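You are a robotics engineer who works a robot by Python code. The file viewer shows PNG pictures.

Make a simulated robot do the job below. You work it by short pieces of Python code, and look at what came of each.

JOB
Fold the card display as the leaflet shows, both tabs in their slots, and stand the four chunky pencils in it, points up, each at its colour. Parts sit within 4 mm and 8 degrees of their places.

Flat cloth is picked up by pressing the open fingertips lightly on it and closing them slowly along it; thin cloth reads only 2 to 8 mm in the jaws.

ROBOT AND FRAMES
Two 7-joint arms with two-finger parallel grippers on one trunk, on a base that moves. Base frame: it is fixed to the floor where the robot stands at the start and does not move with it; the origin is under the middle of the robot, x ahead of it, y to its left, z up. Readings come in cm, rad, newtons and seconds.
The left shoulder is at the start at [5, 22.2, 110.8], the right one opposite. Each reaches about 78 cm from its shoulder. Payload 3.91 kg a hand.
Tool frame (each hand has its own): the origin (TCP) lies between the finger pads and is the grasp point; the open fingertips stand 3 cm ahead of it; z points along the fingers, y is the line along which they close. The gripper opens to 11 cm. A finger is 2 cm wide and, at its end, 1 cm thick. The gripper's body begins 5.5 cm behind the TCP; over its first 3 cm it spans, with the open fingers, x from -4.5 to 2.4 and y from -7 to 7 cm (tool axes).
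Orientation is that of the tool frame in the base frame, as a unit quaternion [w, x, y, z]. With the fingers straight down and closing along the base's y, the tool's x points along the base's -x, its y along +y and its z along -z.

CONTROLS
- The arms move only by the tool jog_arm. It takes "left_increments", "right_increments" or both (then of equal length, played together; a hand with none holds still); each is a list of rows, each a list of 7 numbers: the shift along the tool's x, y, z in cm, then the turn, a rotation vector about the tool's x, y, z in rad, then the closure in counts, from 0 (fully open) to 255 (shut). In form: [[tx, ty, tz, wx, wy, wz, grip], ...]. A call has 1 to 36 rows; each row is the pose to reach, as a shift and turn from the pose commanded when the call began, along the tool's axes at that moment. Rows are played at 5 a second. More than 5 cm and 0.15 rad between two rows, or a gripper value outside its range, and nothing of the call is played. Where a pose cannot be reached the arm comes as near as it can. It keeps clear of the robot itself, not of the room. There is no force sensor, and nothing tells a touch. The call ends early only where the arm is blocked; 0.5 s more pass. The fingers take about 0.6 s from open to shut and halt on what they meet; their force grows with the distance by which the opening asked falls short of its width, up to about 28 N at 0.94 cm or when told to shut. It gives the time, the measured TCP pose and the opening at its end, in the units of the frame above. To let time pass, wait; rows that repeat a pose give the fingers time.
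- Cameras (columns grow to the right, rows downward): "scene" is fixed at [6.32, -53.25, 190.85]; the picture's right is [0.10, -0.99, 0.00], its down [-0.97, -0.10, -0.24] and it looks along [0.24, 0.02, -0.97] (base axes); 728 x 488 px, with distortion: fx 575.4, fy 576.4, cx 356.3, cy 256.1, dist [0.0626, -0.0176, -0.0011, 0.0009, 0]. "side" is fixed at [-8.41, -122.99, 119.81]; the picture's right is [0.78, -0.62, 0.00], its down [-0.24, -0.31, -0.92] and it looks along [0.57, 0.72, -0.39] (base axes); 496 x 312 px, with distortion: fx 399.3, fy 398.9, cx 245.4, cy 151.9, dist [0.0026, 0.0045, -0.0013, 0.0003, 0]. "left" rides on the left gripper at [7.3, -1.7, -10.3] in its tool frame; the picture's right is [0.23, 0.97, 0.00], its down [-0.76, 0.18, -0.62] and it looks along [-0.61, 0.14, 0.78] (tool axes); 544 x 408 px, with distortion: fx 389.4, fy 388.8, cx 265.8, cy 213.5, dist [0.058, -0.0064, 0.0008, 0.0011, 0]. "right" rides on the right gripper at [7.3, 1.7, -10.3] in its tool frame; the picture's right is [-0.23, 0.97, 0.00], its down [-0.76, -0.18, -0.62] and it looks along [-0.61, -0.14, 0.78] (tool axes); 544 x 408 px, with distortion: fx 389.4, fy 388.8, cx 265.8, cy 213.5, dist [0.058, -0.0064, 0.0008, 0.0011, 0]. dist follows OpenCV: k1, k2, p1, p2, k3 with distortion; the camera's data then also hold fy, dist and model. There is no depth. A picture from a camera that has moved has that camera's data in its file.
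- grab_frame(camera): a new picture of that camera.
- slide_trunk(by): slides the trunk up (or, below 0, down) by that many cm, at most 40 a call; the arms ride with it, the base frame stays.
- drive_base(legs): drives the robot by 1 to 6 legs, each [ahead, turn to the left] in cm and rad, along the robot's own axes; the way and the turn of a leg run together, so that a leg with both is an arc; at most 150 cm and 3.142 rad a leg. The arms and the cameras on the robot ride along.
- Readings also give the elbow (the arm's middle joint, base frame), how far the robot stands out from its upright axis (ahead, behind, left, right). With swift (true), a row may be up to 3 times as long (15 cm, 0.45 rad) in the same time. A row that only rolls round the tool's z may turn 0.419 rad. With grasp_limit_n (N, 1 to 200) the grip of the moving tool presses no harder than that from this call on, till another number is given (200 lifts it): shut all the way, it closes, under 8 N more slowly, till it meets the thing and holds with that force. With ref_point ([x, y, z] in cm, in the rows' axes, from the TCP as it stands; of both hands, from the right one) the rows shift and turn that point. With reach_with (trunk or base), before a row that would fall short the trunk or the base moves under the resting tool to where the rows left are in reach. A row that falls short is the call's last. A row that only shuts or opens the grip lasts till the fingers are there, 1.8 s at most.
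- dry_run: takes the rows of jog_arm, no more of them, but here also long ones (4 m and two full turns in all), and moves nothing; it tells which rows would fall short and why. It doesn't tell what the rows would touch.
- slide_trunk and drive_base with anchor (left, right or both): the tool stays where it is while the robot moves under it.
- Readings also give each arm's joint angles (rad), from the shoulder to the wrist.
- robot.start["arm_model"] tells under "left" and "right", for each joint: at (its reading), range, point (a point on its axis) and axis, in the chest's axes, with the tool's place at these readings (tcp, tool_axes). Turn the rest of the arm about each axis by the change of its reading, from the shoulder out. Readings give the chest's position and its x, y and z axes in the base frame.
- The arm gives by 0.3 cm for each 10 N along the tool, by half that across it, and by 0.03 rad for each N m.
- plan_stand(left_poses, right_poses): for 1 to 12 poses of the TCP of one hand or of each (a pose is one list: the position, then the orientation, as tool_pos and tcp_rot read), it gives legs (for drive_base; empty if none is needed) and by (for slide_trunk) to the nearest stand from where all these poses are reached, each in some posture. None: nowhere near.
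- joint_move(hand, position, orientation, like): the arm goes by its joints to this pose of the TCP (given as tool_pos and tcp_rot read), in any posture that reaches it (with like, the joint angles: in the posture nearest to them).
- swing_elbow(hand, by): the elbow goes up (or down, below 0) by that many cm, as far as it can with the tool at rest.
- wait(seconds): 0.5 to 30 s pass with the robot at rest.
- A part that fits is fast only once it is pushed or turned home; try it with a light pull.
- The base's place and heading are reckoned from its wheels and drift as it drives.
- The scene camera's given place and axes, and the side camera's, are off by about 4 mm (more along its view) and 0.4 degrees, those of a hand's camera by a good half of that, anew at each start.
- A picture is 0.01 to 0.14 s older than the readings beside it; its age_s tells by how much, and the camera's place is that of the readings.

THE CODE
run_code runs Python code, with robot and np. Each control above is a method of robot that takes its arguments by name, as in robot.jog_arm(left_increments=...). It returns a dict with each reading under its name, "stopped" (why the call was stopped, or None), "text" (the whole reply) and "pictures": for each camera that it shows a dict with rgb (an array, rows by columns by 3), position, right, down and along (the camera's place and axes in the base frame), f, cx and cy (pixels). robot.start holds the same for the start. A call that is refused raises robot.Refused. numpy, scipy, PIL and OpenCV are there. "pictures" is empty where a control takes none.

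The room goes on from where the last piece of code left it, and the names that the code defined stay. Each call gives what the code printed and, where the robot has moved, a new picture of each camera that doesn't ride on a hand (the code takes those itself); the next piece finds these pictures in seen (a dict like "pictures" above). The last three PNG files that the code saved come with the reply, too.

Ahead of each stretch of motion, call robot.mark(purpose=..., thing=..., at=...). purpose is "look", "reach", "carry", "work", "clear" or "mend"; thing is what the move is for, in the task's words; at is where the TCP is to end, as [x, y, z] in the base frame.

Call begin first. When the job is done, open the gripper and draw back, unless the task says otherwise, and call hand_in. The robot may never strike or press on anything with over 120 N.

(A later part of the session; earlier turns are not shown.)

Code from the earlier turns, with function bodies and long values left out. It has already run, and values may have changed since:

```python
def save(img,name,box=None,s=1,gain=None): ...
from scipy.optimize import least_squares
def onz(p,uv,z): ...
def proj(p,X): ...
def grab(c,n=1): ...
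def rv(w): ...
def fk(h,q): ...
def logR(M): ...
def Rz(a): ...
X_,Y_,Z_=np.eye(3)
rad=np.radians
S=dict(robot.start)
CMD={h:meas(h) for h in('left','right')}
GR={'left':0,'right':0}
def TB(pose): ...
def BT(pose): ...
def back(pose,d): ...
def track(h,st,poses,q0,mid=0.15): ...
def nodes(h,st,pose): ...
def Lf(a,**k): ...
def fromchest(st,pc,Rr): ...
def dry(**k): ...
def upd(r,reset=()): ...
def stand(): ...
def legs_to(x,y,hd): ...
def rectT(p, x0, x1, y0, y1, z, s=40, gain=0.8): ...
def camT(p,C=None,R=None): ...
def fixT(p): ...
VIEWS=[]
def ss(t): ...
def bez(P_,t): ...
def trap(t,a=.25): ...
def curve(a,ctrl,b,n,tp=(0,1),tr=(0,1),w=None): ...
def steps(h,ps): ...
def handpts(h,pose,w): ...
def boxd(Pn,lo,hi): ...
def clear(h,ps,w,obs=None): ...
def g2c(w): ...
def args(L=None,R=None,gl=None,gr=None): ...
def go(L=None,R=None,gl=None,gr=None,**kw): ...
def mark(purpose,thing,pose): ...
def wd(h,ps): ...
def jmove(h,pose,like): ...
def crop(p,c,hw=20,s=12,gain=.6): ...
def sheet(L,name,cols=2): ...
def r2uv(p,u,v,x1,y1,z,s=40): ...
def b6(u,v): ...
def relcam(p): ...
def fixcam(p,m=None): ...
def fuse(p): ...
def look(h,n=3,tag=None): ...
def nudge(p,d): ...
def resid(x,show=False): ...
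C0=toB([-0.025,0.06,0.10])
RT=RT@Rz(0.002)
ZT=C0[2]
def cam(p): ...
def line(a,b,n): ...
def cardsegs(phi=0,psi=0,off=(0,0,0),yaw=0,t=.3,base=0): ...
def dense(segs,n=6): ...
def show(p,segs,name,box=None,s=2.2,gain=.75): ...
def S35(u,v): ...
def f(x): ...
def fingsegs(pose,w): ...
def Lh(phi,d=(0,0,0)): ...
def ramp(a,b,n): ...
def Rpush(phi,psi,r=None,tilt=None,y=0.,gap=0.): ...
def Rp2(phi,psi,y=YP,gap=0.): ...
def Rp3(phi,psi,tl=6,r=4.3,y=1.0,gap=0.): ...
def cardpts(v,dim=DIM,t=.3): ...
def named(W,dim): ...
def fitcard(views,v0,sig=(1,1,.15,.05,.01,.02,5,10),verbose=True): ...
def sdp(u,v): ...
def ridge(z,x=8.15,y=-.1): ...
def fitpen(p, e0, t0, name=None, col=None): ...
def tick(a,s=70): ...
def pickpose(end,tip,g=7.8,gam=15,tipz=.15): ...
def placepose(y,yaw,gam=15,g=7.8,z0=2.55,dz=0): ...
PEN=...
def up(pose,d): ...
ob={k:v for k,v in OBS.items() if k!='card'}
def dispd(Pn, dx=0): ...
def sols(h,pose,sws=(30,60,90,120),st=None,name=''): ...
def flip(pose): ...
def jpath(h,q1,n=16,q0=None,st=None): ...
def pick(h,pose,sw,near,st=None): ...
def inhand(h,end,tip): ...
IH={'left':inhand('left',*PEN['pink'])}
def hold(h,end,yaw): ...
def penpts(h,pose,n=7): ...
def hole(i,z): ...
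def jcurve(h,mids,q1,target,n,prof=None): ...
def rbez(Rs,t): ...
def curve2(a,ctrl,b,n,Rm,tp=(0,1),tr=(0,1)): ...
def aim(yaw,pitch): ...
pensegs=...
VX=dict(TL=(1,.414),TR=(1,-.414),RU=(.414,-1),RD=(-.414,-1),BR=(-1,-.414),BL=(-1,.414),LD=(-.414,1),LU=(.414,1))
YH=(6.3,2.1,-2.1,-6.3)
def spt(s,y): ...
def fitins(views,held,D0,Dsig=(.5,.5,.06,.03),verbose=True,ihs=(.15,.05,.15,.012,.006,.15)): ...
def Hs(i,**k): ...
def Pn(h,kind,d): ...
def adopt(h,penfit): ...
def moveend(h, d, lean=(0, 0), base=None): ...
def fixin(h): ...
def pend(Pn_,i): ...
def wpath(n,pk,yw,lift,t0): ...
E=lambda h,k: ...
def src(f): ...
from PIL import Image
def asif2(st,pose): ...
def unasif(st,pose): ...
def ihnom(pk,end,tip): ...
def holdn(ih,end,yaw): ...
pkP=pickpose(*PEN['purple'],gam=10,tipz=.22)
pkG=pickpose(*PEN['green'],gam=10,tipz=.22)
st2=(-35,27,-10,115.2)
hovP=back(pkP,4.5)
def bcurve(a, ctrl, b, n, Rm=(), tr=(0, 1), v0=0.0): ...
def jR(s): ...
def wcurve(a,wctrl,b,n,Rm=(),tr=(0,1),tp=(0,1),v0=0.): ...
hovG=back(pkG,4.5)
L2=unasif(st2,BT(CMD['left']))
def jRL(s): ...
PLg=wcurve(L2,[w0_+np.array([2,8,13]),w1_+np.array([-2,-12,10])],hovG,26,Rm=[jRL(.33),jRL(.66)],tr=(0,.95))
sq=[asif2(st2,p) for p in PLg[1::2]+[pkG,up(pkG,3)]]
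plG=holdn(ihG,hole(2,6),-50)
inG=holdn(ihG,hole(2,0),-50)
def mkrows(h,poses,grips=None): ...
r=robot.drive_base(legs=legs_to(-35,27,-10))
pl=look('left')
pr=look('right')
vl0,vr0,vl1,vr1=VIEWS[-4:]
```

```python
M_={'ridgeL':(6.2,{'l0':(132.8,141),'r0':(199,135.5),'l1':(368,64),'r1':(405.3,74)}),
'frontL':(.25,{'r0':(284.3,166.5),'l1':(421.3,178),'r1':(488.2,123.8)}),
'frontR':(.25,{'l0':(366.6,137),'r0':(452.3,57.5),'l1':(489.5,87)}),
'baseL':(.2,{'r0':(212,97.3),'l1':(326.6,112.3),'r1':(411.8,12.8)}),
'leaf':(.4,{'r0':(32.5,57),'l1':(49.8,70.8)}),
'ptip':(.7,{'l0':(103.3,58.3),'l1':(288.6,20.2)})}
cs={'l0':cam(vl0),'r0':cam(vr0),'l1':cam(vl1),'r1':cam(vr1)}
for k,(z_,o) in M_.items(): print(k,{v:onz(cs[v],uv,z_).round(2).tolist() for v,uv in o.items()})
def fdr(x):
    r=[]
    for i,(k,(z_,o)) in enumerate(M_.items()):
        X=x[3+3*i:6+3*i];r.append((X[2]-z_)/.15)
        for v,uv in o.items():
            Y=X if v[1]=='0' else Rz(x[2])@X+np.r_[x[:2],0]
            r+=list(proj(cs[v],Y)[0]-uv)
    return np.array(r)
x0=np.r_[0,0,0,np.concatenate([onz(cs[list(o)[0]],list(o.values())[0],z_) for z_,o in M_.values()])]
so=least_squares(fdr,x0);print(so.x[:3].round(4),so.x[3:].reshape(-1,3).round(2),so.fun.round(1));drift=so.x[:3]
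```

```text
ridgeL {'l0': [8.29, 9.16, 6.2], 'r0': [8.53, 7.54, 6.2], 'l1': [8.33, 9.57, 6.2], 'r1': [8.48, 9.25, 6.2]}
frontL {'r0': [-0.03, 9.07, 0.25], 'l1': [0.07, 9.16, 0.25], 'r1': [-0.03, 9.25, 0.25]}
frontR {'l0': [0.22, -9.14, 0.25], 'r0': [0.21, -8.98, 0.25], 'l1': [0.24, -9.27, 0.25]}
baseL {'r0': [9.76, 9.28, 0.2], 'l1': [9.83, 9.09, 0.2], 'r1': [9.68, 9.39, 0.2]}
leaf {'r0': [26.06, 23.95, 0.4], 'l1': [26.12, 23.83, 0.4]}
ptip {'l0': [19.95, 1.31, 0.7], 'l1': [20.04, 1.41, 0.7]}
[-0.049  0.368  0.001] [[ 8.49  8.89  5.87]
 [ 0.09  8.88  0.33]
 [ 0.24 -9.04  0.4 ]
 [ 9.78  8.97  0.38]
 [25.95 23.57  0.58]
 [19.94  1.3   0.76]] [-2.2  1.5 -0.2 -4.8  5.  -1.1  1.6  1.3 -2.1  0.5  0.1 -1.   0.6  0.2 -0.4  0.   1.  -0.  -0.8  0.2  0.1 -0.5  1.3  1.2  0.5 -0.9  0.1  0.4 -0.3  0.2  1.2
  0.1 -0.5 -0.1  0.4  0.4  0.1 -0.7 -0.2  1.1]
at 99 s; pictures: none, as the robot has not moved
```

```python
del M_['ridgeL'][1]['r0']
so=least_squares(fdr,x0);print(so.x[:3].round(4),so.x[3:].reshape(-1,3).round(2),so.fun.round(1));drift=so.x[:3]
# re-base: a point X of the old table frame now reads Rz(th)X+d
C0_old,RT_old=C0.copy(),RT.copy()
C0=C0+RT@np.r_[drift[:2],0];RT=RT@Rz(drift[2]);print(stand())
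def retime(a,ps,n,acc=.2,wr=30.,t0=0,t1=1):
    A_=[a]+list(ps);d=np.array([np.hypot(np.linalg.norm(x[0]-y[0]),wr*np.linalg.norm(logR(x[1].T@y[1]))) for x,y in zip(A_,A_[1:])]);c=np.r_[0,np.cumsum(d)];out=[]
    for i in range(1,n+1):
        s=trap((i/n-t0)/(t1-t0),acc)*c[-1];j=min(len(d)-1,max(0,np.searchsorted(c,s)-1));f_=(s-c[j])/max(1e-9,d[j]);x,y=A_[j],A_[j+1]
        out.append((x[0]+f_*(y[0]-x[0]),x[1]@rv(f_*logR(x[1].T@y[1]))))
    return out
L2=BT(CMD['left']);R2=BT(CMD['right']);st=stand()
w0_=L2[0]-19*L2[1][:,2];w1_=hovG[0]-19*hovG[1][:,2]
PLg=retime(L2,wcurve(L2,[w0_+np.array([2,8,14]),w1_+np.array([-2,-12,10])],hovG,120,Rm=[jRL(.33),jRL(.66)],tr=(0,.95)),36,.17)
PRp=retime(R2,curve(R2,[hovP[0]+np.array([-1,0,9])],hovP,60),36,.3,t0=.45)
print(steps('left',PLg),steps('right',PRp),wd('left',PLg+[pkG]),wd('right',PRp+[pkP]))
print({k:float(v) for k,v in clear('left',PLg,5,ob).items()})
print({k:float(v) for k,v in clear('right',PRp,4,ob).items()},min(dispd(handpts('right',p,4),.3) for p in PRp),min(pend(handpts('right',p,4),i) for p in PRp for i in (3,4)))
gl=list(np.linspace(GR['left'],g2c(4),36))
print(dry(**args(PLg,PRp,gl,g2c(4))))
tk=track('left',st,PLg,S['left_joint angles'])
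for q,e,pts in tk[::5]: print(q.round(2),round(e,3),fromchest(st,pts[3],np.eye(3))[0].round(0))
```

```text
[ 0.018  0.202 -0.001] [[ 8.39  9.1   6.07]
 [ 0.01  9.03  0.3 ]
 [ 0.23 -9.03  0.37]
 [ 9.71  9.14  0.35]
 [25.97 23.71  0.49]
 [19.97  1.29  0.71]] [-0.8 -0.3  0.1  0.1 -0.5  0.3  0.2  0.4 -0.1 -0.1  0.4  0.3 -0.2 -0.4  0.8 -0.1 -0.4  0.3  0.2 -0.5  0.7  1.   0.3  0.4 -0.1  0.5 -0.1 -0.5  0.6  0.4 -0.3
 -0.2  0.1  0.  -0.1 -0.3  0.1  0.4]
(np.float64(-35.38), np.float64(26.45), np.float64(-9.1), np.float64(115.19))
(np.float64(2.81), np.float64(0.143)) (np.float64(1.15), np.float64(0.057)) (np.float64(25.8), np.float64(55.8)) (np.float64(43.7), np.float64(56.1))
{'table': 4.54, 'fixture': 46.1, 'y1': 32.87, 'y2': 39.0, 'wall': 2.12, 'purple': 19.22, 'peg': 44.54, 'nut': 8.31, 'y3': 11.43, 'sleeve': 5.97, 'rod': 3.45, 'plate': 10.35, 'pin': 11.54, 'disc': 4.18, 'hub': 5.85, 'pens': 4.93, 'frame': 3.14, 'handle': 8.73, 'leaflet': 18.2}
{'table': 4.54, 'fixture': 16.11, 'y1': 7.95, 'y2': 12.21, 'wall': 85.57, 'purple': 3.14, 'peg': 17.04, 'nut': 23.86, 'y3': 19.83, 'sleeve': 25.04, 'rod': 35.31, 'plate': 35.5, 'pin': 44.47, 'disc': 59.39, 'hub': 65.03, 'pens': 61.54, 'frame': 85.4, 'handle': 83.4, 'leaflet': 4.2} 4.125630685663435 8.40602014470981
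every row is in reach
[ 1.12  1.06 -1.91  2.25 -0.74 -0.55 -1.3 ] 0.0 [-9. 70. 30.]
[ 0.79  1.21 -1.44  2.33 -0.43 -0.62 -1.42] 0.0 [-14.  73.  29.]
[ 0.69  1.45 -1.17  2.37 -0.13 -0.81 -1.14] 0.0 [-18.  76.  34.]
[ 0.66  1.7  -1.05  2.28  0.23 -0.85 -0.85] 0.0 [-23.  77.  39.]
[ 0.65  1.84 -1.03  2.07  0.71 -0.82 -0.72] 0.0 [-25.  77.  43.]
[ 0.64  1.84 -1.05  1.73  1.26 -0.87 -0.73] 0.0 [-25.  77.  43.]
[ 0.66  1.67 -1.07  1.25  1.75 -1.03 -0.73] 0.0 [-22.  77.  39.]
[ 0.62  1.5  -0.98  0.9   1.88 -1.13 -0.77] 0.0 [-19.  76.  35.]
at 99 s; pictures: scene, side
```

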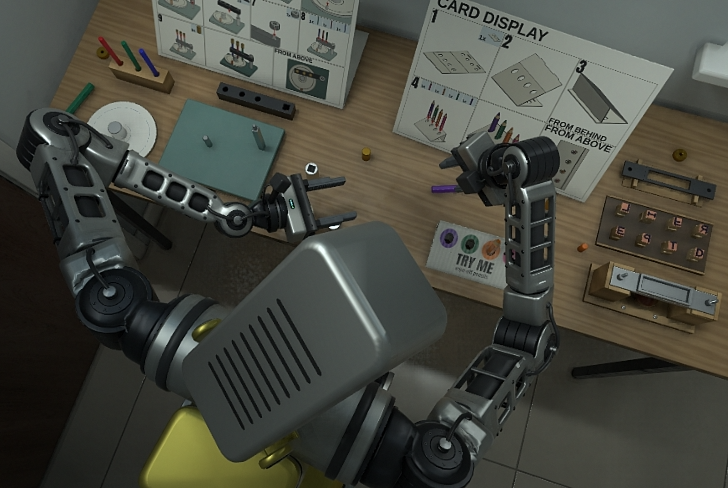

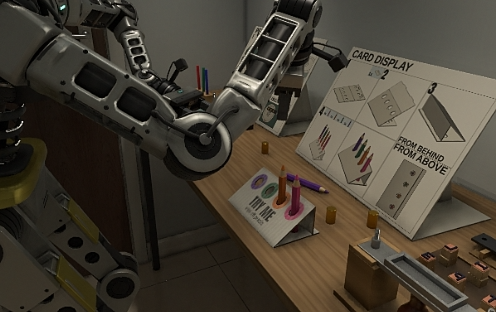

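```python
c0_=camT(fixcam(vr0),C0_old,RT_old)
print([onz(c0_,uv,-ZT).round(1) for uv in ((289,199),(310,222),(328,240))])
sc_=fixT(seen['scene']);sd_=fixT(seen['side'])
print([onz(sd_,uv,-ZT).round(1) for uv in ((100,282),(135,268),(160,260),(215,240))])
print([onz(sc_,uv,-ZT).round(1) for uv in ((10,425),(60,345),(105,280))])
ps_=grab('side',4);save(ps_['rgb'],'a.png',box=(60,130,300,312),s=5,gain=.55)
segs=[(np.array([[-40,y_,-ZT],[45,y_,-ZT]]),c) for y_,c in ((96,(255,0,0)),(99,(0,255,0)),(102,(0,0,255)))]
show(ps_,segs,'b.png',box=(60,130,300,312),s=5,gain=.55)
```

```text
[array([-42.5,  99.2, -77.9]), array([-57.3, 100.7, -77.9]), array([-69.9, 101.3, -77.9])]
[array([-24. ,  93.5, -77.9]), array([ -8.4,  95.9, -78. ]), array([  3.3,  96.4, -77.9]), array([ 32.3,  99.4, -77.9])]
[array([-68. , 115.3, -78. ]), array([-40.9, 111.4, -78. ]), array([-16.8, 106.4, -78. ])]
at 99 s; pictures: a.png, b.png
```

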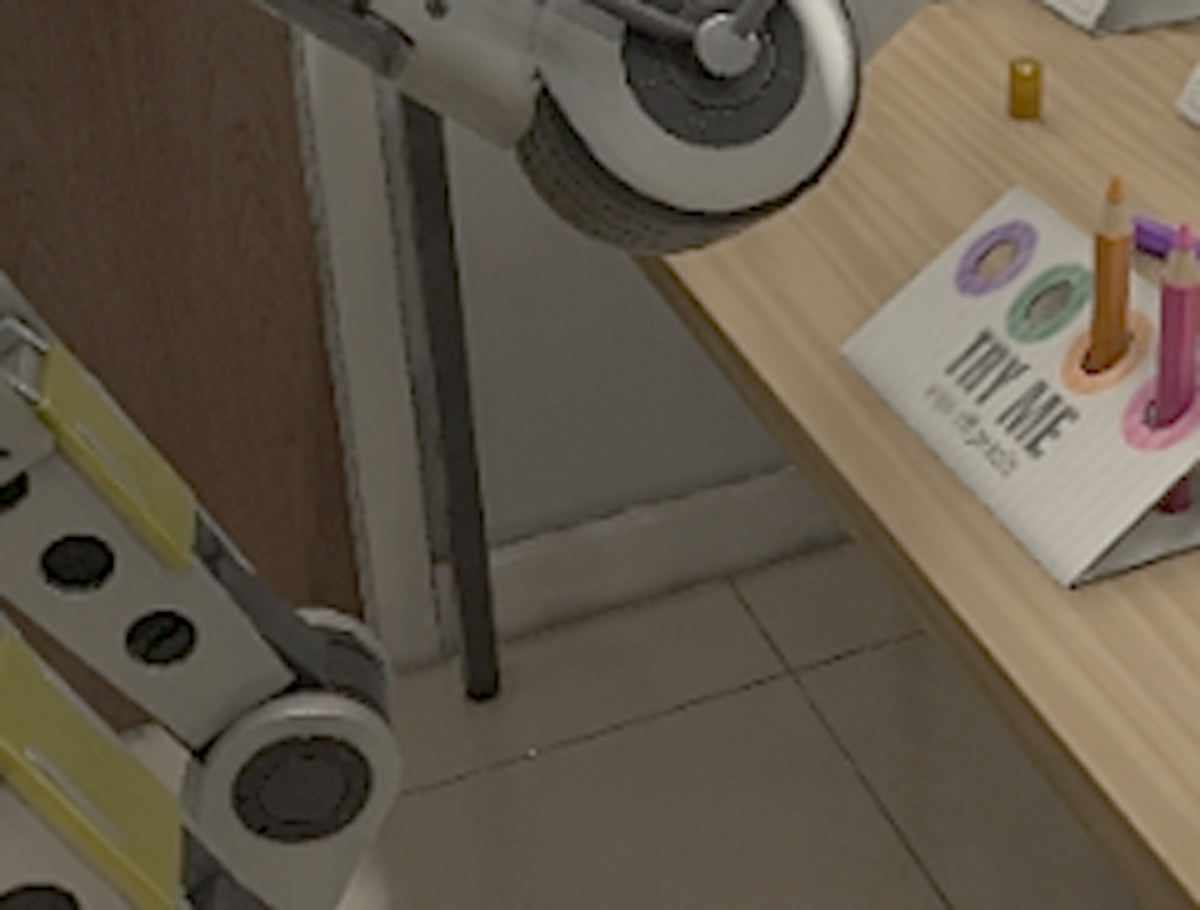

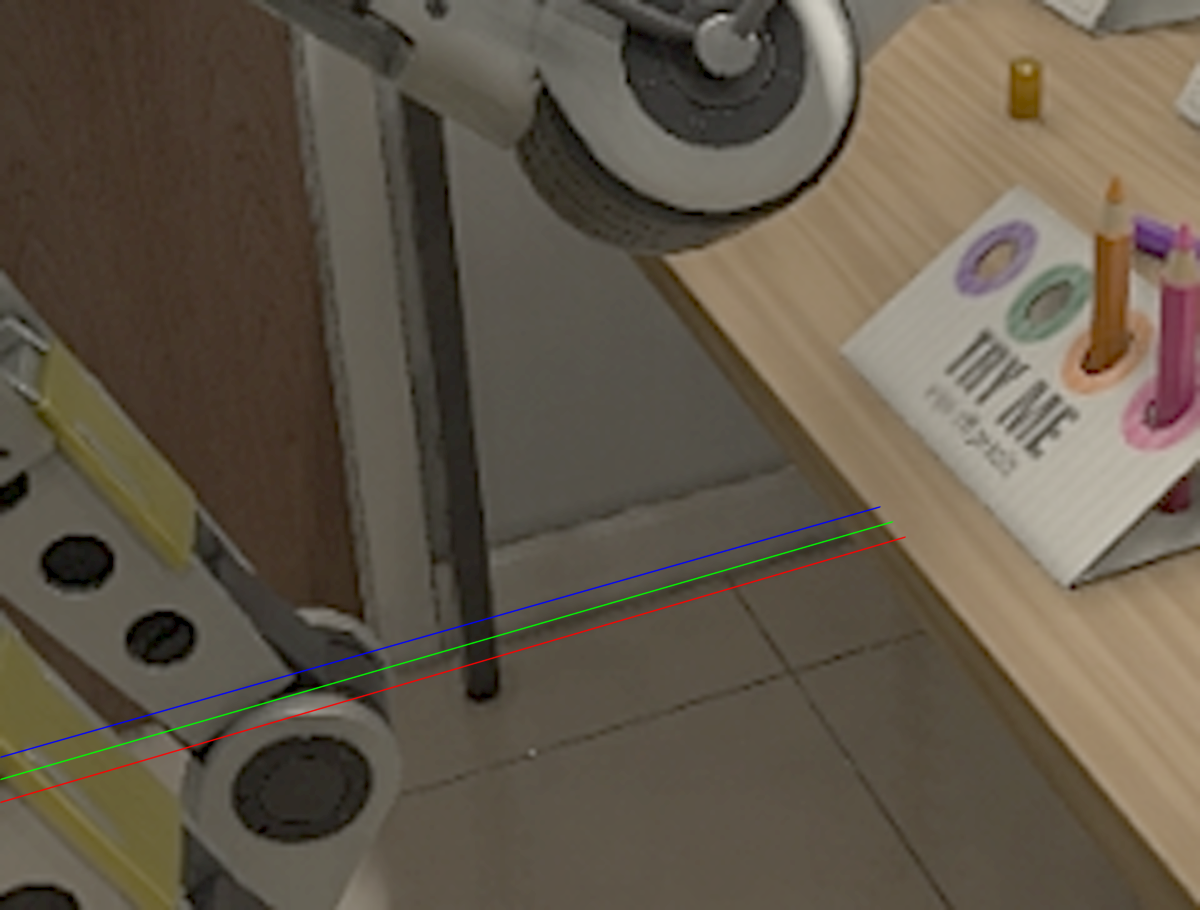

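```python
def tiltpick(end,tip,deg,**k):
    p,R=pickpose(end,tip,**k);u=np.array(tip)-end;u[2]=0;u/=np.linalg.norm(u);c=np.array(end,float)+7.8*u;c[2]=.7;Q=rv(u*rad(deg))
    return c+Q@(p-c)+Z_*abs(np.sin(rad(deg)))*1.2,Q@R
pkG=tiltpick(*PEN['green'],-3,gam=10,tipz=.22);hovG=back(pkG,4.5);print((pkG[0]-19*pkG[1][:,2]).round(1),pkG[0].round(2))
hovG=(hovG[0]+np.array([0,-.4,0]),hovG[1])
w1_=hovG[0]-19*hovG[1][:,2]
PLg=retime(L2,wcurve(L2,[w0_+np.array([2,8,15]),w1_+np.array([-2,-12,10])],hovG,120,Rm=[jRL(.33),jRL(.66)],tr=(0,.95)),36,.17)
print(steps('left',PLg),{k:float(v) for k,v in clear('left',PLg,5,ob).items()})
d_=dry(**args(PLg,PRp,gl,g2c(4)));print(d_)
if d_.startswith('every') and steps('left',PLg)[1]<.149 and clear('left',PLg,5,ob)['wall']>3:
    mark('reach','green and purple pencils',hovG)
    r=go(PLg,PRp,gl,g2c(4))
    pl=look('left');pr=look('right')
    save(pl['rgb'],'left.png',s=2,gain=.8);save(pr['rgb'],'right.png',s=2,gain=.8)
    Image.fromarray(np.vstack([tick(fitpen(pl,*PEN['green'])),tick(fitpen(pr,*PEN['purple']))])).save('a.png')
```

```text
[ 4.7 89.7 22. ] [ 8.16 89.87  3.29]
(np.float64(2.76), np.float64(0.141)) {'table': 4.41, 'fixture': 46.1, 'y1': 32.87, 'y2': 39.0, 'wall': 3.4, 'purple': 19.23, 'peg': 44.54, 'nut': 8.32, 'y3': 11.47, 'sleeve': 5.99, 'rod': 3.9, 'plate': 10.35, 'pin': 11.94, 'disc': 3.89, 'hub': 5.25, 'pens': 5.34, 'frame': 4.19, 'handle': 9.17, 'leaflet': 18.4}
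every row is in reach
left at [ 7.39 89.43  7.9 ] err [0.05 0.   0.18] rot err [0.001 0.003 0.004] w 3.99 q [1.588, 1.56, -2.016, 1.028, 1.876, -1.04, -0.686] elbow [-20.  77.  36.]
right at [19.14  3.8   7.69] err [ 0.05 -0.02  0.03] rot err [-0.001  0.004 -0.004] w 3.94 q [1.093, 0.19, -0.787, 0.822, -2.199, 1.693, 1.489] elbow [-8. -4. 25.]
left joints allow a turn about the tool's z of [2.269, -3.665]
right joints allow a turn about the tool's z of [1.571, -4.538]
t 107.2 chest [2.09, -40.19, 115.18]
at 107 s; pictures: scene, side, left.png, right.png, a.png
```

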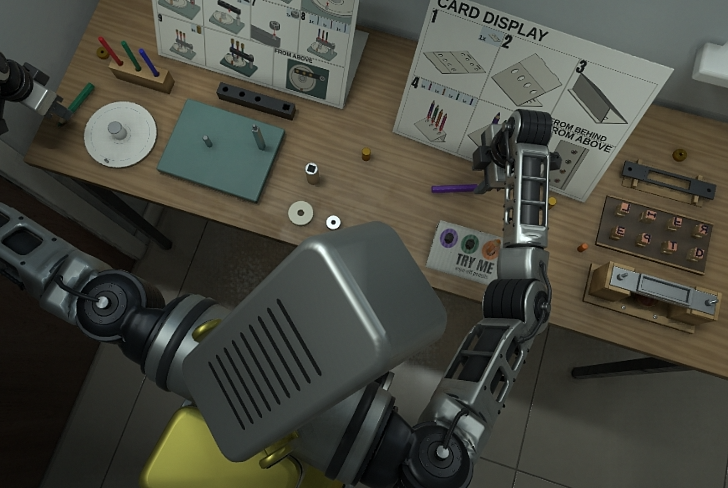

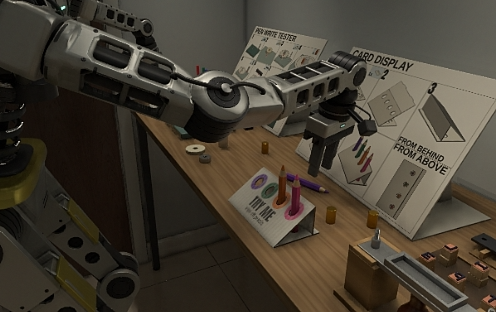

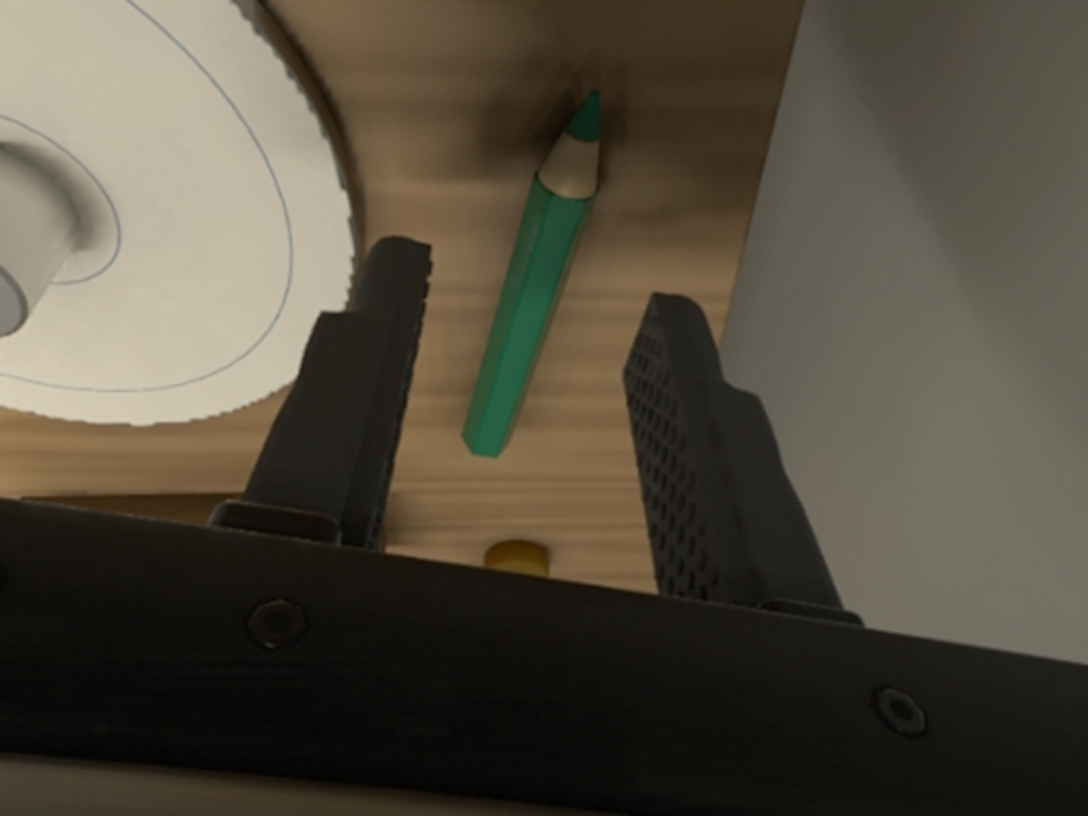

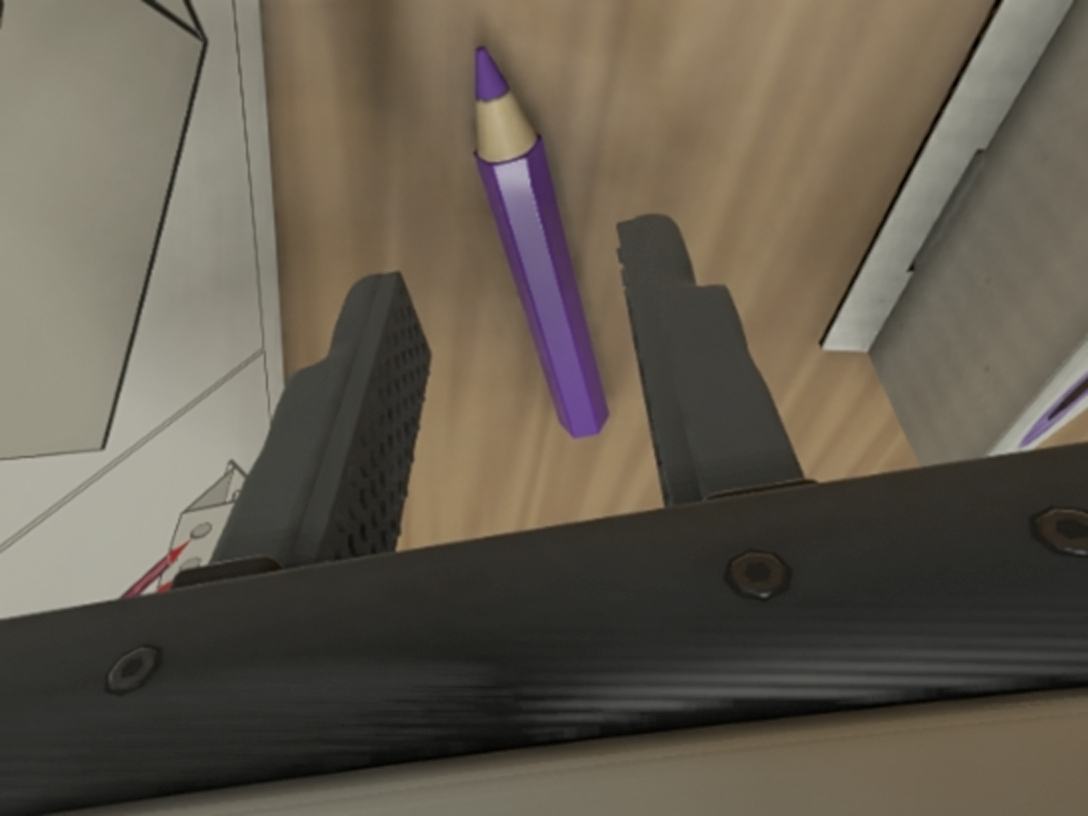

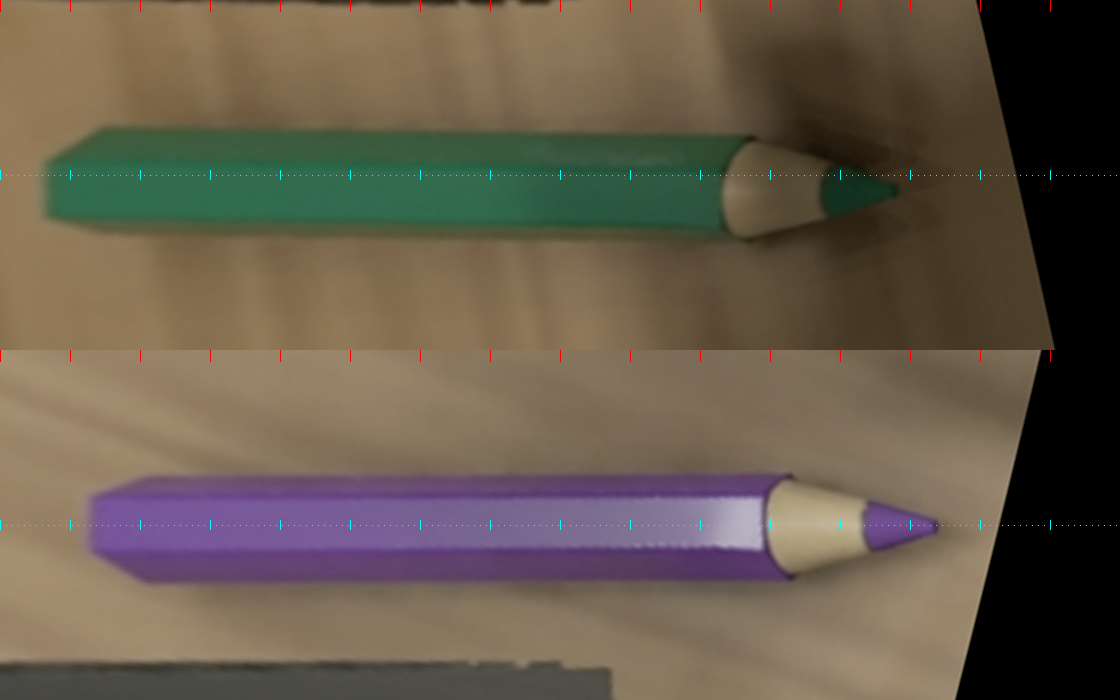

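```python
def repen(name,se,we,st_,wt):
    e0,t0=PEN[name];u=t0-e0;u[2]=0;u/=np.linalg.norm(u);w=np.cross(Z_,u);PEN[name]=(e0+se*u+we*w,e0+st_*u+wt*w)
repen('green',-.54,-.065,10.85,-.21);repen('purple',.05,-.065,11.42,-.015);print(PEN['green'],PEN['purple'])
pkG=tiltpick(*PEN['green'],-2,gam=10,tipz=.2);pkP=pickpose(*PEN['purple'],gam=10,tipz=.22)
Lh_=BT(CMD['left']);Rh_=BT(CMD['right'])
PL=curve(Lh_,[back(pkG,2.5)[0]],pkG,7,tr=(0,.7));PR=curve(Rh_,[back(pkP,2.5)[0]],pkP,7,tr=(0,.7))
g_=list(np.linspace(g2c(4),g2c(2.6),7))
print(steps('left',PL),steps('right',PR),wd('left',PL),{k:float(v) for k,v in clear('left',PL,3,ob).items() if v<6},{k:float(v) for k,v in clear('right',PR,3,ob).items() if v<6})
d_=dry(**args(PL+[pkG],PR+[pkP],g_+[255],g_+[255]));print(d_)
if d_.startswith('every'):
    mark('reach','green and purple pencils',pkG)
    r=go(PL+[pkG],PR+[pkP],g_+[255],g_+[255])
    pl=look('left');IH['left']=inhand('left',*PEN['green']);pr=look('right');IH['right']=inhand('right',*PEN['purple']);print(IH)
    show(pl,pensegs('left'),'left.png');show(pr,pensegs('right'),'right.png')
```

```text
(array([16.74 , 87.986,  0.7  ]), array([ 5.707, 90.817,  0.7  ])) (array([16.006, 12.261,  0.7  ]), array([19.878,  1.571,  0.7  ]))
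(np.float64(0.91), np.float64(0.006)) (np.float64(0.89), np.float64(0.001)) (np.float64(53.0), np.float64(55.4)) {'table': 0.04, 'wall': 2.7, 'disc': 1.75, 'frame': 4.11} {'table': 0.1, 'purple': 0.0, 'leaflet': 2.8}
every row is in reach
left at [ 8.74 90.05  3.42] err [0.01 0.1  0.17] rot err [0.001 0.004 0.003] w 1.42 q [1.384, 1.393, -2.068, 0.798, 2.185, -0.939, -0.871] elbow [-16.  75.  35.]
right at [18.84  4.4   3.24] err [ 0.03 -0.11  0.01] rot err [-0.001  0.003  0.001] w 1.42 q [1.047, 0.157, -0.817, 0.738, -2.213, 1.59, 1.443] elbow [-8. -4. 24.]
left joints allow a turn about the tool's z of [2.094, -3.84]
right joints allow a turn about the tool's z of [1.571, -4.538]
t 109.4 chest [2.09, -40.19, 115.18]
{'left': (array([-7.674,  0.   ,  4.055]), array([ 0.985,  0.   , -0.174])), 'right': (array([-7.72 ,  0.   ,  3.979]), array([ 0.985,  0.   , -0.174]))}
at 109 s; pictures: scene, side, left.png, right.png
```

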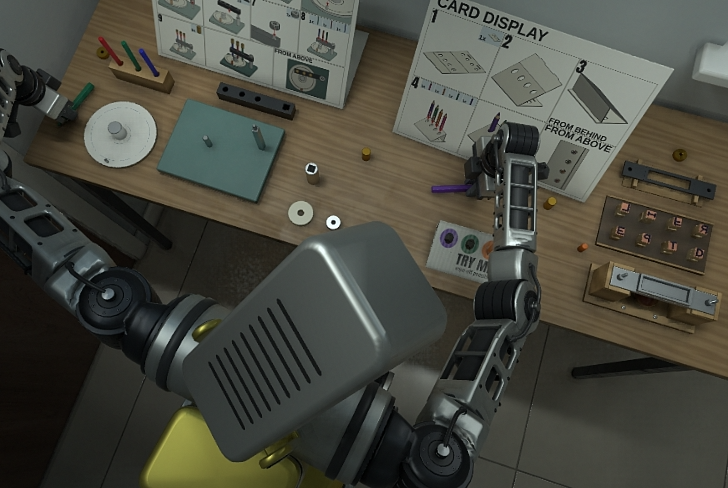

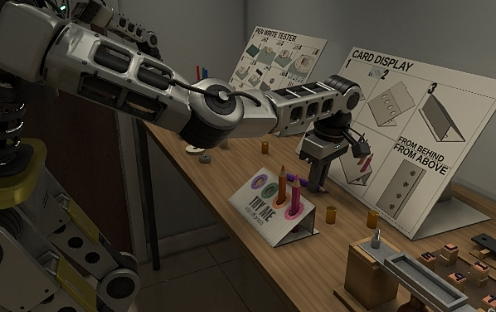

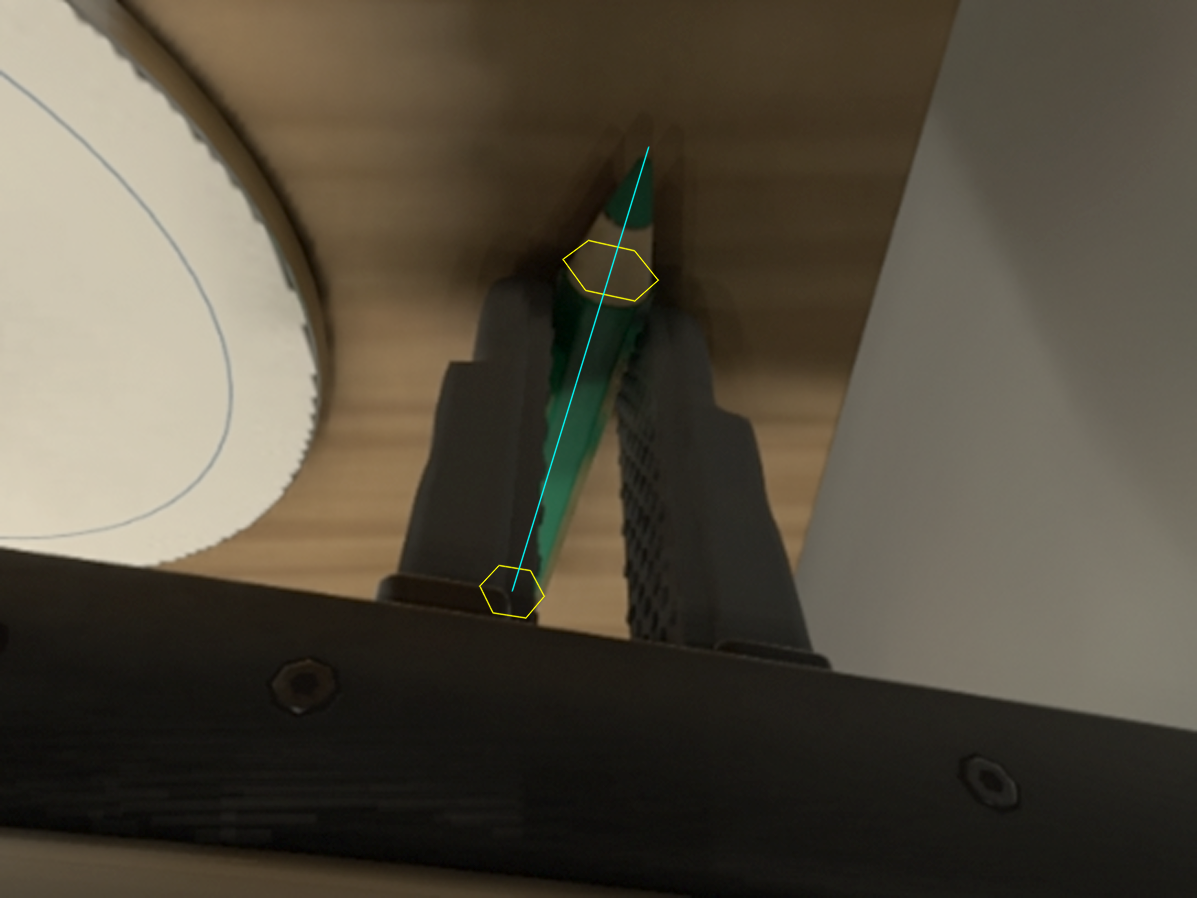

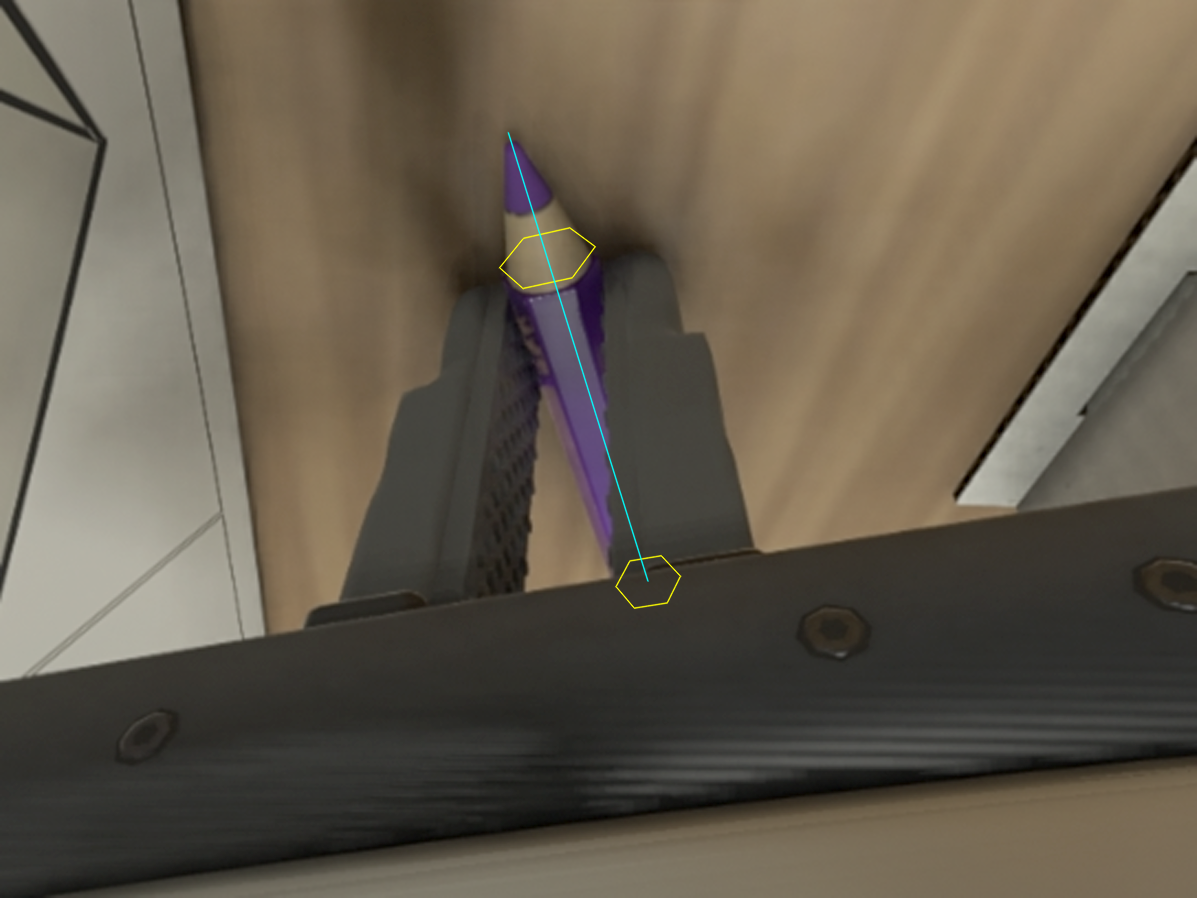

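```python
DOFF=np.array([.275,.02,-.04]);DYAW=.006
ywG=-50;apG=np.array([np.cos(rad(ywG)),np.sin(rad(ywG)),0])
HG2=hold('left',hole(2,5.1)-1.8*apG,ywG)
def vcam(h,pose):
    p=dict(VIEWS[-1] if VIEWS[-1]['hand']==h else VIEWS[-2]);p['tool']=TB(pose);return cam(p)
for x_,y_,z_,yw,pt_ in ((0,-9,14,17,20),(-1,-8,13,12,17),(-1,-9,13,15,17),(-1,-10,12,17,12),(-2,-8,12.5,10,14)):
    V=(np.array([x_,y_,z_],float),aim(yw,pt_));q=vcam('right',V);hp_=np.vstack([handpts('right',V,1.4),penpts('right',V)])
    print(x_,y_,z_,yw,pt_,'hole2',proj(q,hole(2,4.4))[0].round(),'end',proj(q,hole(2,5.1)-1.8*apG)[0].round(),'gtop',proj(q,hole(2,14))[0].round(),'or',proj(q,[hole(3,4.4),hole(3,11.4)]).round().tolist(),'ridge',proj(q,spt(10.1,9))[0].round(),'cam',q['position'].round(1),'D',wd('right',[V]),'clear %.1f %.1f'%(min(pend(hp_,3),pend(hp_,4)),dispd(hp_,.3)))
print(HG2[0].round(2))
```

```text
0 -9 14 17 20 hole2 [155. 184.] end [126. 192.] gtop [61. 69.] or [[211.0, 188.0], [165.0, 110.0]] ridge [ 70. 141.] cam [ -6.4 -13.   24.1] D (np.float64(29.7), np.float64(29.7)) clear 3.4 3.7
-1 -8 13 12 17 hole2 [157. 185.] end [127. 193.] gtop [62. 57.] or [[216.0, 183.0], [170.0, 96.0]] ridge [ 65. 147.] cam [ -8.2 -11.5  22.7] D (np.float64(28.5), np.float64(28.5)) clear 3.7 3.2
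-1 -9 13 15 17 hole2 [151. 178.] end [121. 185.] gtop [56. 50.] or [[208.0, 179.0], [161.0, 92.0]] ridge [ 65. 138.] cam [ -8.1 -12.9  22.7] D (np.float64(29.7), np.float64(29.7)) clear 3.9 3.2
-1 -10 12 17 12 hole2 [141. 180.] end [111. 185.] gtop [46. 42.] or [[197.0, 181.0], [147.0, 86.0]] ridge [ 62. 139.] cam [ -8.7 -14.4  21. ] D (np.float64(32.3), np.float64(32.3)) clear 4.0 2.2
-2 -8 12.5 10 14 hole2 [155. 182.] end [126. 190.] gtop [63. 48.] or [[214.0, 178.0], [169.0, 86.0]] ridge [ 64. 149.] cam [ -9.9 -11.3  21.8] D (np.float64(28.5), np.float64(28.5)) clear 4.5 3.2
[ 3.18  5.57 13.32]
at 109 s; pictures: none, as the robot has not moved
```

```python
VR=(np.array([-1,-9,13.]),aim(14,18));st=stand()
Lc=BT(CMD['left']);Rc0=BT(CMD['right'])
def jmid(h,q0,q1,s): return fromchest(st,*fk(h,np.array(q0)+s*(np.array(q1)-q0))[:2])[1]
qL0=np.array(S['left_joint angles']);qR0=np.array(S['right_joint angles'])
qL1=pick('left',HG2,70,[1,.2,-1.6,1.8,-.5,-.9,-1.7]);qR1=pick('right',VR,25,[-.3,.3,-.1,2.3,-2.4,.6,-.4]);print(qL1.round(2),qR1.round(2))
def wr_(p): return p[0]-19*p[1][:,2]
l1=up(Lc,1.5);r1=up(Rc0,1.5)
dL=line(Lc,l1,4)+wcurve(l1,[wr_(l1)+np.array([-2,-2,14]),wr_(l1)+np.array([-6,-35,12]),wr_(HG2)+np.array([-1,14,12])],HG2,150,Rm=[jmid('left',qL0,qL1,.33),jmid('left',qL0,qL1,.66)],tr=(.05,.97))
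dR=line(Rc0,r1,4)+wcurve(r1,[wr_(r1)+np.array([-2,0,22]),wr_(VR)+np.array([8,2,22])],VR,150,Rm=[jmid('right',qR0,qR1,.5)],tr=(.1,.95))
def allpts(h,p,w=1.4): 
    pp_=penpts(h,p,12);return np.vstack([handpts(h,p,w)]+[pp_+d for d in (.75*np.vstack([np.eye(3),-np.eye(3)]))])
def report(h,ps,pens=(3,4),skip=3):
    A_=[allpts(h,p) for p in ps[skip:]]
    o={k:round(float(min(boxd(a,*b) for a in A_)),1) for k,b in ob.items() if k!='purple'}
    print(h,steps(h,ps),wd(h,ps),{k:v for k,v in o.items() if v<7},'leaflet',clear(h,ps,1.4,ob)['leaflet'],'disp %.1f'%min(dispd(a,.3) for a in A_),'pens %.1f'%min(pend(a,i) for a in A_ for i in pens))
PL=retime(Lc,dL,36,.15);PR=retime(Rc0,dR,36,.25)
report('left',PL);report('right',PR)
print('hands',min(np.linalg.norm(allpts('left',a)[:,None]-allpts('right',b)[None],axis=2).min() for a,b in zip(PL,PR)))
for a,b in list(zip(PL,PR))[2::3]: print(a[0].round(1),penpts('left',a)[0].round(1),'|',b[0].round(1),penpts('right',b)[0].round(1))
print(dry(**args(PL,PR)))
```

```text
[ 0.96  0.2  -1.72  1.83 -0.49 -0.98 -1.59] [-0.36  0.2   0.48  2.23 -1.98  0.96 -0.76]
left (np.float64(3.57), np.float64(0.152)) (np.float64(23.1), np.float64(55.3)) {'table': 4.1, 'wall': 3.6, 'nut': 4.6, 'sleeve': 2.4, 'rod': 2.9, 'plate': 6.1, 'pin': 4.6, 'disc': 3.6, 'hub': 4.4, 'pens': 3.0, 'frame': 3.9} leaflet 18.2 disp 0.6 pens 4.2
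right (np.float64(1.77), np.float64(0.091)) (np.float64(27.1), np.float64(55.8)) {'table': 2.6} leaflet 3.5 disp 2.7 pens 2.4
hands 8.98447651330958
[ 8.3 89.6  6.5] [16.1 87.3  3.7] | [18.8  4.5  4.7] [16.  12.3  2.2]
[ 6.3 87.2 10.6] [12.9 82.8  7. ] | [18.5  4.5  9. ] [15.5 12.3  6.4]
[ 5.2 82.6 13.5] [ 9.3 76.5  8.8] | [18.2  4.7 14.1] [14.8 12.3 11.5]
[ 5.3 76.2 15.1] [ 6.9 69.7  9.5] | [17.3  4.5 18.4] [13.4 11.6 15.4]
[ 6.3 68.1 16. ] [ 5.8 62.2  9.5] | [15.3  3.6 21.4] [11.  10.1 17.5]
[ 7.4 58.7 16.2] [ 5.7 54.1  9.1] | [12.1  1.8 22.9] [ 8.   7.5 17.9]
[ 8.2 48.6 16.1] [ 6.1 45.3  8.4] | [ 8.6 -0.6 22.9] [ 5.1  4.2 16.5]
[ 8.4 38.  15.9] [ 6.6 35.8  7.7] | [ 5.3 -3.2 21.5] [ 3.   0.4 14. ]
[ 7.7 27.3 15.5] [ 6.7 25.8  7. ] | [ 2.6 -5.7 19.3] [ 1.7 -3.5 10.9]
[ 5.9 16.8 15. ] [ 6.3 15.4  6.4] | [ 0.6 -7.7 16.6] [ 1.1 -6.6  8. ]
[ 3.8  8.5 14.2] [5.2 6.7 5.8] | [-0.5 -8.8 14.3] [ 0.7 -8.4  5.7]
[ 3.2  5.6 13.3] [4.9 3.5 5.1] | [-1. -9. 13.] [ 0.4 -8.7  4.4]
every row is in reach
at 109 s; pictures: scene, side
```

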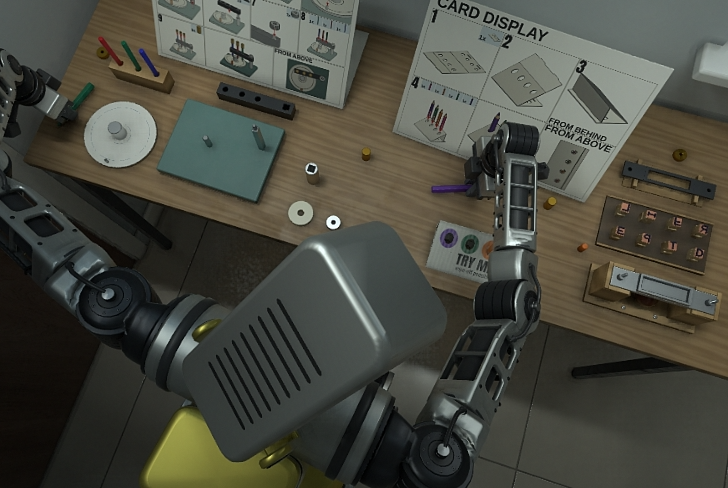

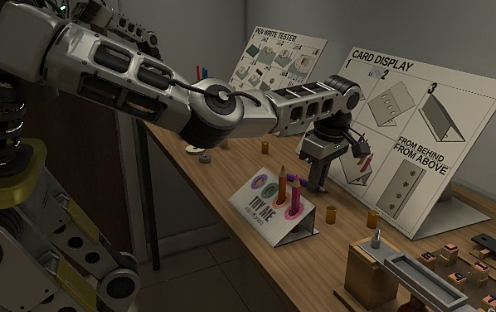

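```python
dL=line(Lc,l1,4)+wcurve(l1,[wr_(l1)+np.array([-3,-3,17]),wr_(l1)+np.array([3,-35,19]),wr_(HG2)+np.array([0,12,19])],HG2,150,Rm=[jmid('left',qL0,qL1,.33),jmid('left',qL0,qL1,.66)],tr=(.03,.97))
dR=line(Rc0,r1,4)+wcurve(r1,[wr_(r1)+np.array([-2,0,22]),wr_(VR)+np.array([6,0,24])],VR,150,Rm=[jmid('right',qR0,qR1,.5)],tr=(.1,.95))
PL=retime(Lc,dL,36,.14,wr=40);PR=retime(Rc0,dR,36,.25)
report('left',PL);report('right',PR)
for a,b in list(zip(PL,PR))[2::3]: print(a[0].round(1),penpts('left',a)[0].round(1),'|',b[0].round(1),penpts('right',b)[0].round(1))
print([p[0].round(1).tolist() for p in PL[-5:]])
print(dry(**args(PL,PR)))
tk=track('left',st,PL,S['left_joint angles'])
for q,e,pts in tk[::5]: print(q.round(2),round(e,3),fromchest(st,pts[3],np.eye(3))[0].round(0))
tk=track('right',st,PR,S['right_joint angles'])
for q,e,pts in tk[::5]: print(q.round(2),round(e,3),fromchest(st,pts[3],np.eye(3))[0].round(0))
```

```text
left (np.float64(3.78), np.float64(0.141)) (np.float64(24.9), np.float64(55.2)) {'table': 4.3, 'wall': 3.5, 'sleeve': 5.9, 'rod': 3.5, 'disc': 3.9, 'hub': 6.2, 'pens': 3.1, 'frame': 3.6} leaflet 18.3 disp 0.6 pens 4.2
right (np.float64(1.82), np.float64(0.09)) (np.float64(26.8), np.float64(55.8)) {'table': 2.6} leaflet 3.5 disp 2.7 pens 3.1
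[ 8.1 89.6  6.7] [16.  87.2  3.9] | [18.8  4.5  4.7] [16.  12.3  2.2]
[ 6.8 87.7 11.7] [13.2 83.2  8. ] | [18.4  4.5  9. ] [15.5 12.3  6.5]
[ 6.7 83.6 15.8] [10.9 77.6 11.2] | [18.   4.5 14.3] [14.7 12.1 11.7]
[ 7.8 77.7 18.7] [ 9.6 71.2 13.2] | [17.   4.1 18.7] [13.1 11.3 15.7]
[ 9.4 69.9 20.6] [ 9.2 63.9 14.3] | [14.8  3.  21.9] [10.5  9.5 18.1]
[10.9 60.5 21.6] [ 9.3 55.7 14.5] | [11.5  1.1 23.7] [ 7.3  6.8 18.6]
[11.6 50.1 21.7] [ 9.5 46.6 14. ] | [ 7.8 -1.4 23.8] [ 4.3  3.4 17.4]
[11.3 39.1 21.2] [ 9.5 36.8 13. ] | [ 4.5 -4.  22.4] [ 2.1 -0.4 14.9]
[ 9.8 27.9 20.1] [ 8.8 26.4 11.6] | [ 1.9 -6.4 20. ] [ 1.  -4.1 11.6]
[ 7.1 17.2 18.1] [ 7.4 15.8  9.5] | [ 0.2 -8.2 16.9] [ 0.7 -7.1  8.3]
[ 4.1  8.5 15.3] [5.5 6.7 6.9] | [-0.7 -8.9 14.4] [ 0.6 -8.5  5.8]
[ 3.2  5.6 13.3] [4.9 3.5 5.1] | [-1. -9. 13.] [ 0.4 -8.7  4.4]
[[4.9, 10.7, 16.2], [4.1, 8.5, 15.3], [3.5, 6.9, 14.4], [3.2, 5.9, 13.8], [3.2, 5.6, 13.3]]
every row is in reach
[ 1.17  1.42 -1.74  0.83  2.05 -0.97 -0.83] 0.0 [-16.  76.  34.]
[ 0.99  1.64 -1.29  1.23  1.67 -1.17 -0.93] 0.0 [-22.  77.  38.]
[ 0.89  1.77 -1.05  1.71  1.42 -1.25 -1.16] 0.0 [-25.  77.  41.]
[ 0.76  1.69 -0.79  2.11  1.15 -1.31 -1.29] 0.0 [-22.  77.  40.]
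[ 0.93  1.28 -0.93  2.36  0.77 -1.51 -1.43] 0.0 [-14.  74.  32.]
[ 1.19  0.82 -1.43  2.37  0.33 -1.48 -1.47] 0.0 [-3. 65. 29.]
[ 1.    0.39 -1.57  2.1  -0.19 -1.22 -1.68] 0.0 [-2. 53. 22.]
[ 0.81  0.21 -1.56  1.83 -0.51 -0.9  -1.76] 0.0 [-5. 49. 17.]
[ 1.12  0.22 -1.09  0.77 -1.96  1.51  1.51] 0.0 [-8. -5. 25.]
[ 1.38  0.36 -1.55  0.96 -1.51  1.39  1.62] 0.0 [-7. -9. 32.]
[ 1.52  0.61 -1.55  1.36 -1.48  1.24  1.54] 0.0 [-11. -15.  36.]
[ 1.5   0.91 -1.44  1.76 -1.59  1.06  1.34] 0.0 [-18. -21.  36.]
[ 1.33  1.26 -1.31  2.12 -1.76  0.82  1.06] 0.0 [-27. -25.  35.]
[ 1.    1.58 -1.27  2.31 -2.23  0.39  0.96] 0.0 [-37. -26.  37.]
[ 2.25  1.91 -2.54  2.32 -2.83  0.21  0.92] 0.442 [-44. -23.  30.]
[ 2.32  2.12 -2.54  2.3  -2.69  0.17  0.45] 0.705 [-47. -20.  26.]
at 109 s; pictures: scene, side
```

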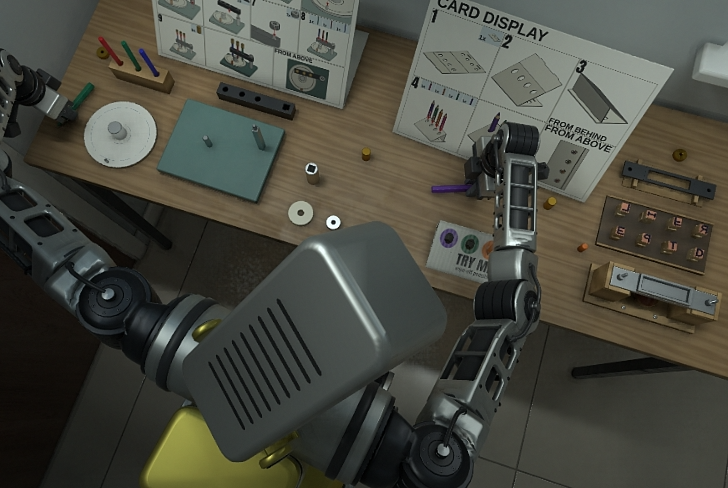

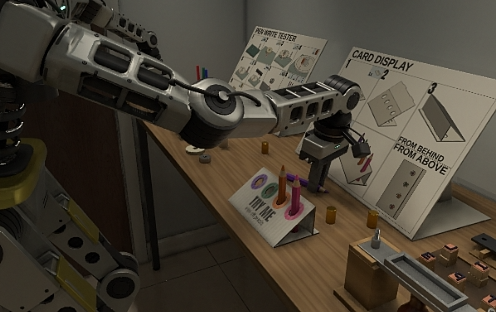

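```python
ywP=17;apP=np.array([np.cos(rad(ywP)),np.sin(rad(ywP)),0])
HP1=hold('right',hole(1,5.1)-1.8*apP,ywP);IP1=hold('right',hole(1,0),ywP);MP1=hold('right',hole(1,4.85),ywP)
IG2=hold('left',hole(2,0),ywG);MG2=hold('left',hole(2,4.85),ywG)
d1=dry(**args(None,PR[1::2]+line(VR,HP1,5)+[MP1]+line(MP1,IP1,3)+[(IP1[0]-4*apP,IP1[1]),(IP1[0]-6*apP+4*Z_,IP1[1])]));print(d1)
d2=dry(**args(PL[1::2]+[MG2]+line(MG2,IG2,3)+[(IG2[0]-5*apG,IG2[1]),(np.array([-.5,19,12.]),aim(-58,17))]));print(d2)
if d1.startswith('every') and d2.startswith('every'):
    mark('carry','green and purple pencils',HG2)
    r=go(PL,PR)
    pl=look('left');pr=look('right')
    def hsegs(i): 
        return [(np.array([DOFF+Rz(DYAW)@spt(7.08+VX[k][0]*1.16,YH[i-1]+VX[k][1]*.86) for k in list(VX)+['TL']]),(255,0,0))]
    show(pl,pensegs('left')+hsegs(1)+hsegs(2),'left.png');show(pr,pensegs('left')+pensegs('right')+hsegs(1)+hsegs(2),'right.png')
```

```text
every row is in reach
every row is in reach
left at [ 3.18  5.59 13.52] err [-0.    0.02  0.2 ] rot err [0.002 0.006 0.001] w 1.42 q [1.328, 0.086, -2.072, 1.833, -0.389, -1.145, -1.189] elbow [ 2. 44. 29.]
right at [-0.96 -9.02 13.17] err [ 0.04 -0.02  0.17] rot err [ 0.004  0.003 -0.004] w 1.42 q [-0.641, 0.883, 0.236, 2.231, -2.18, 0.284, -0.126] elbow [-47. -18.  21.]
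left joints allow a turn about the tool's z of [2.443, -3.665]
right joints allow a turn about the tool's z of [3.84, -3.665]
t 117.0 chest [1.97, -40.22, 115.26]
at 117 s; pictures: scene, side, left.png, right.png
```

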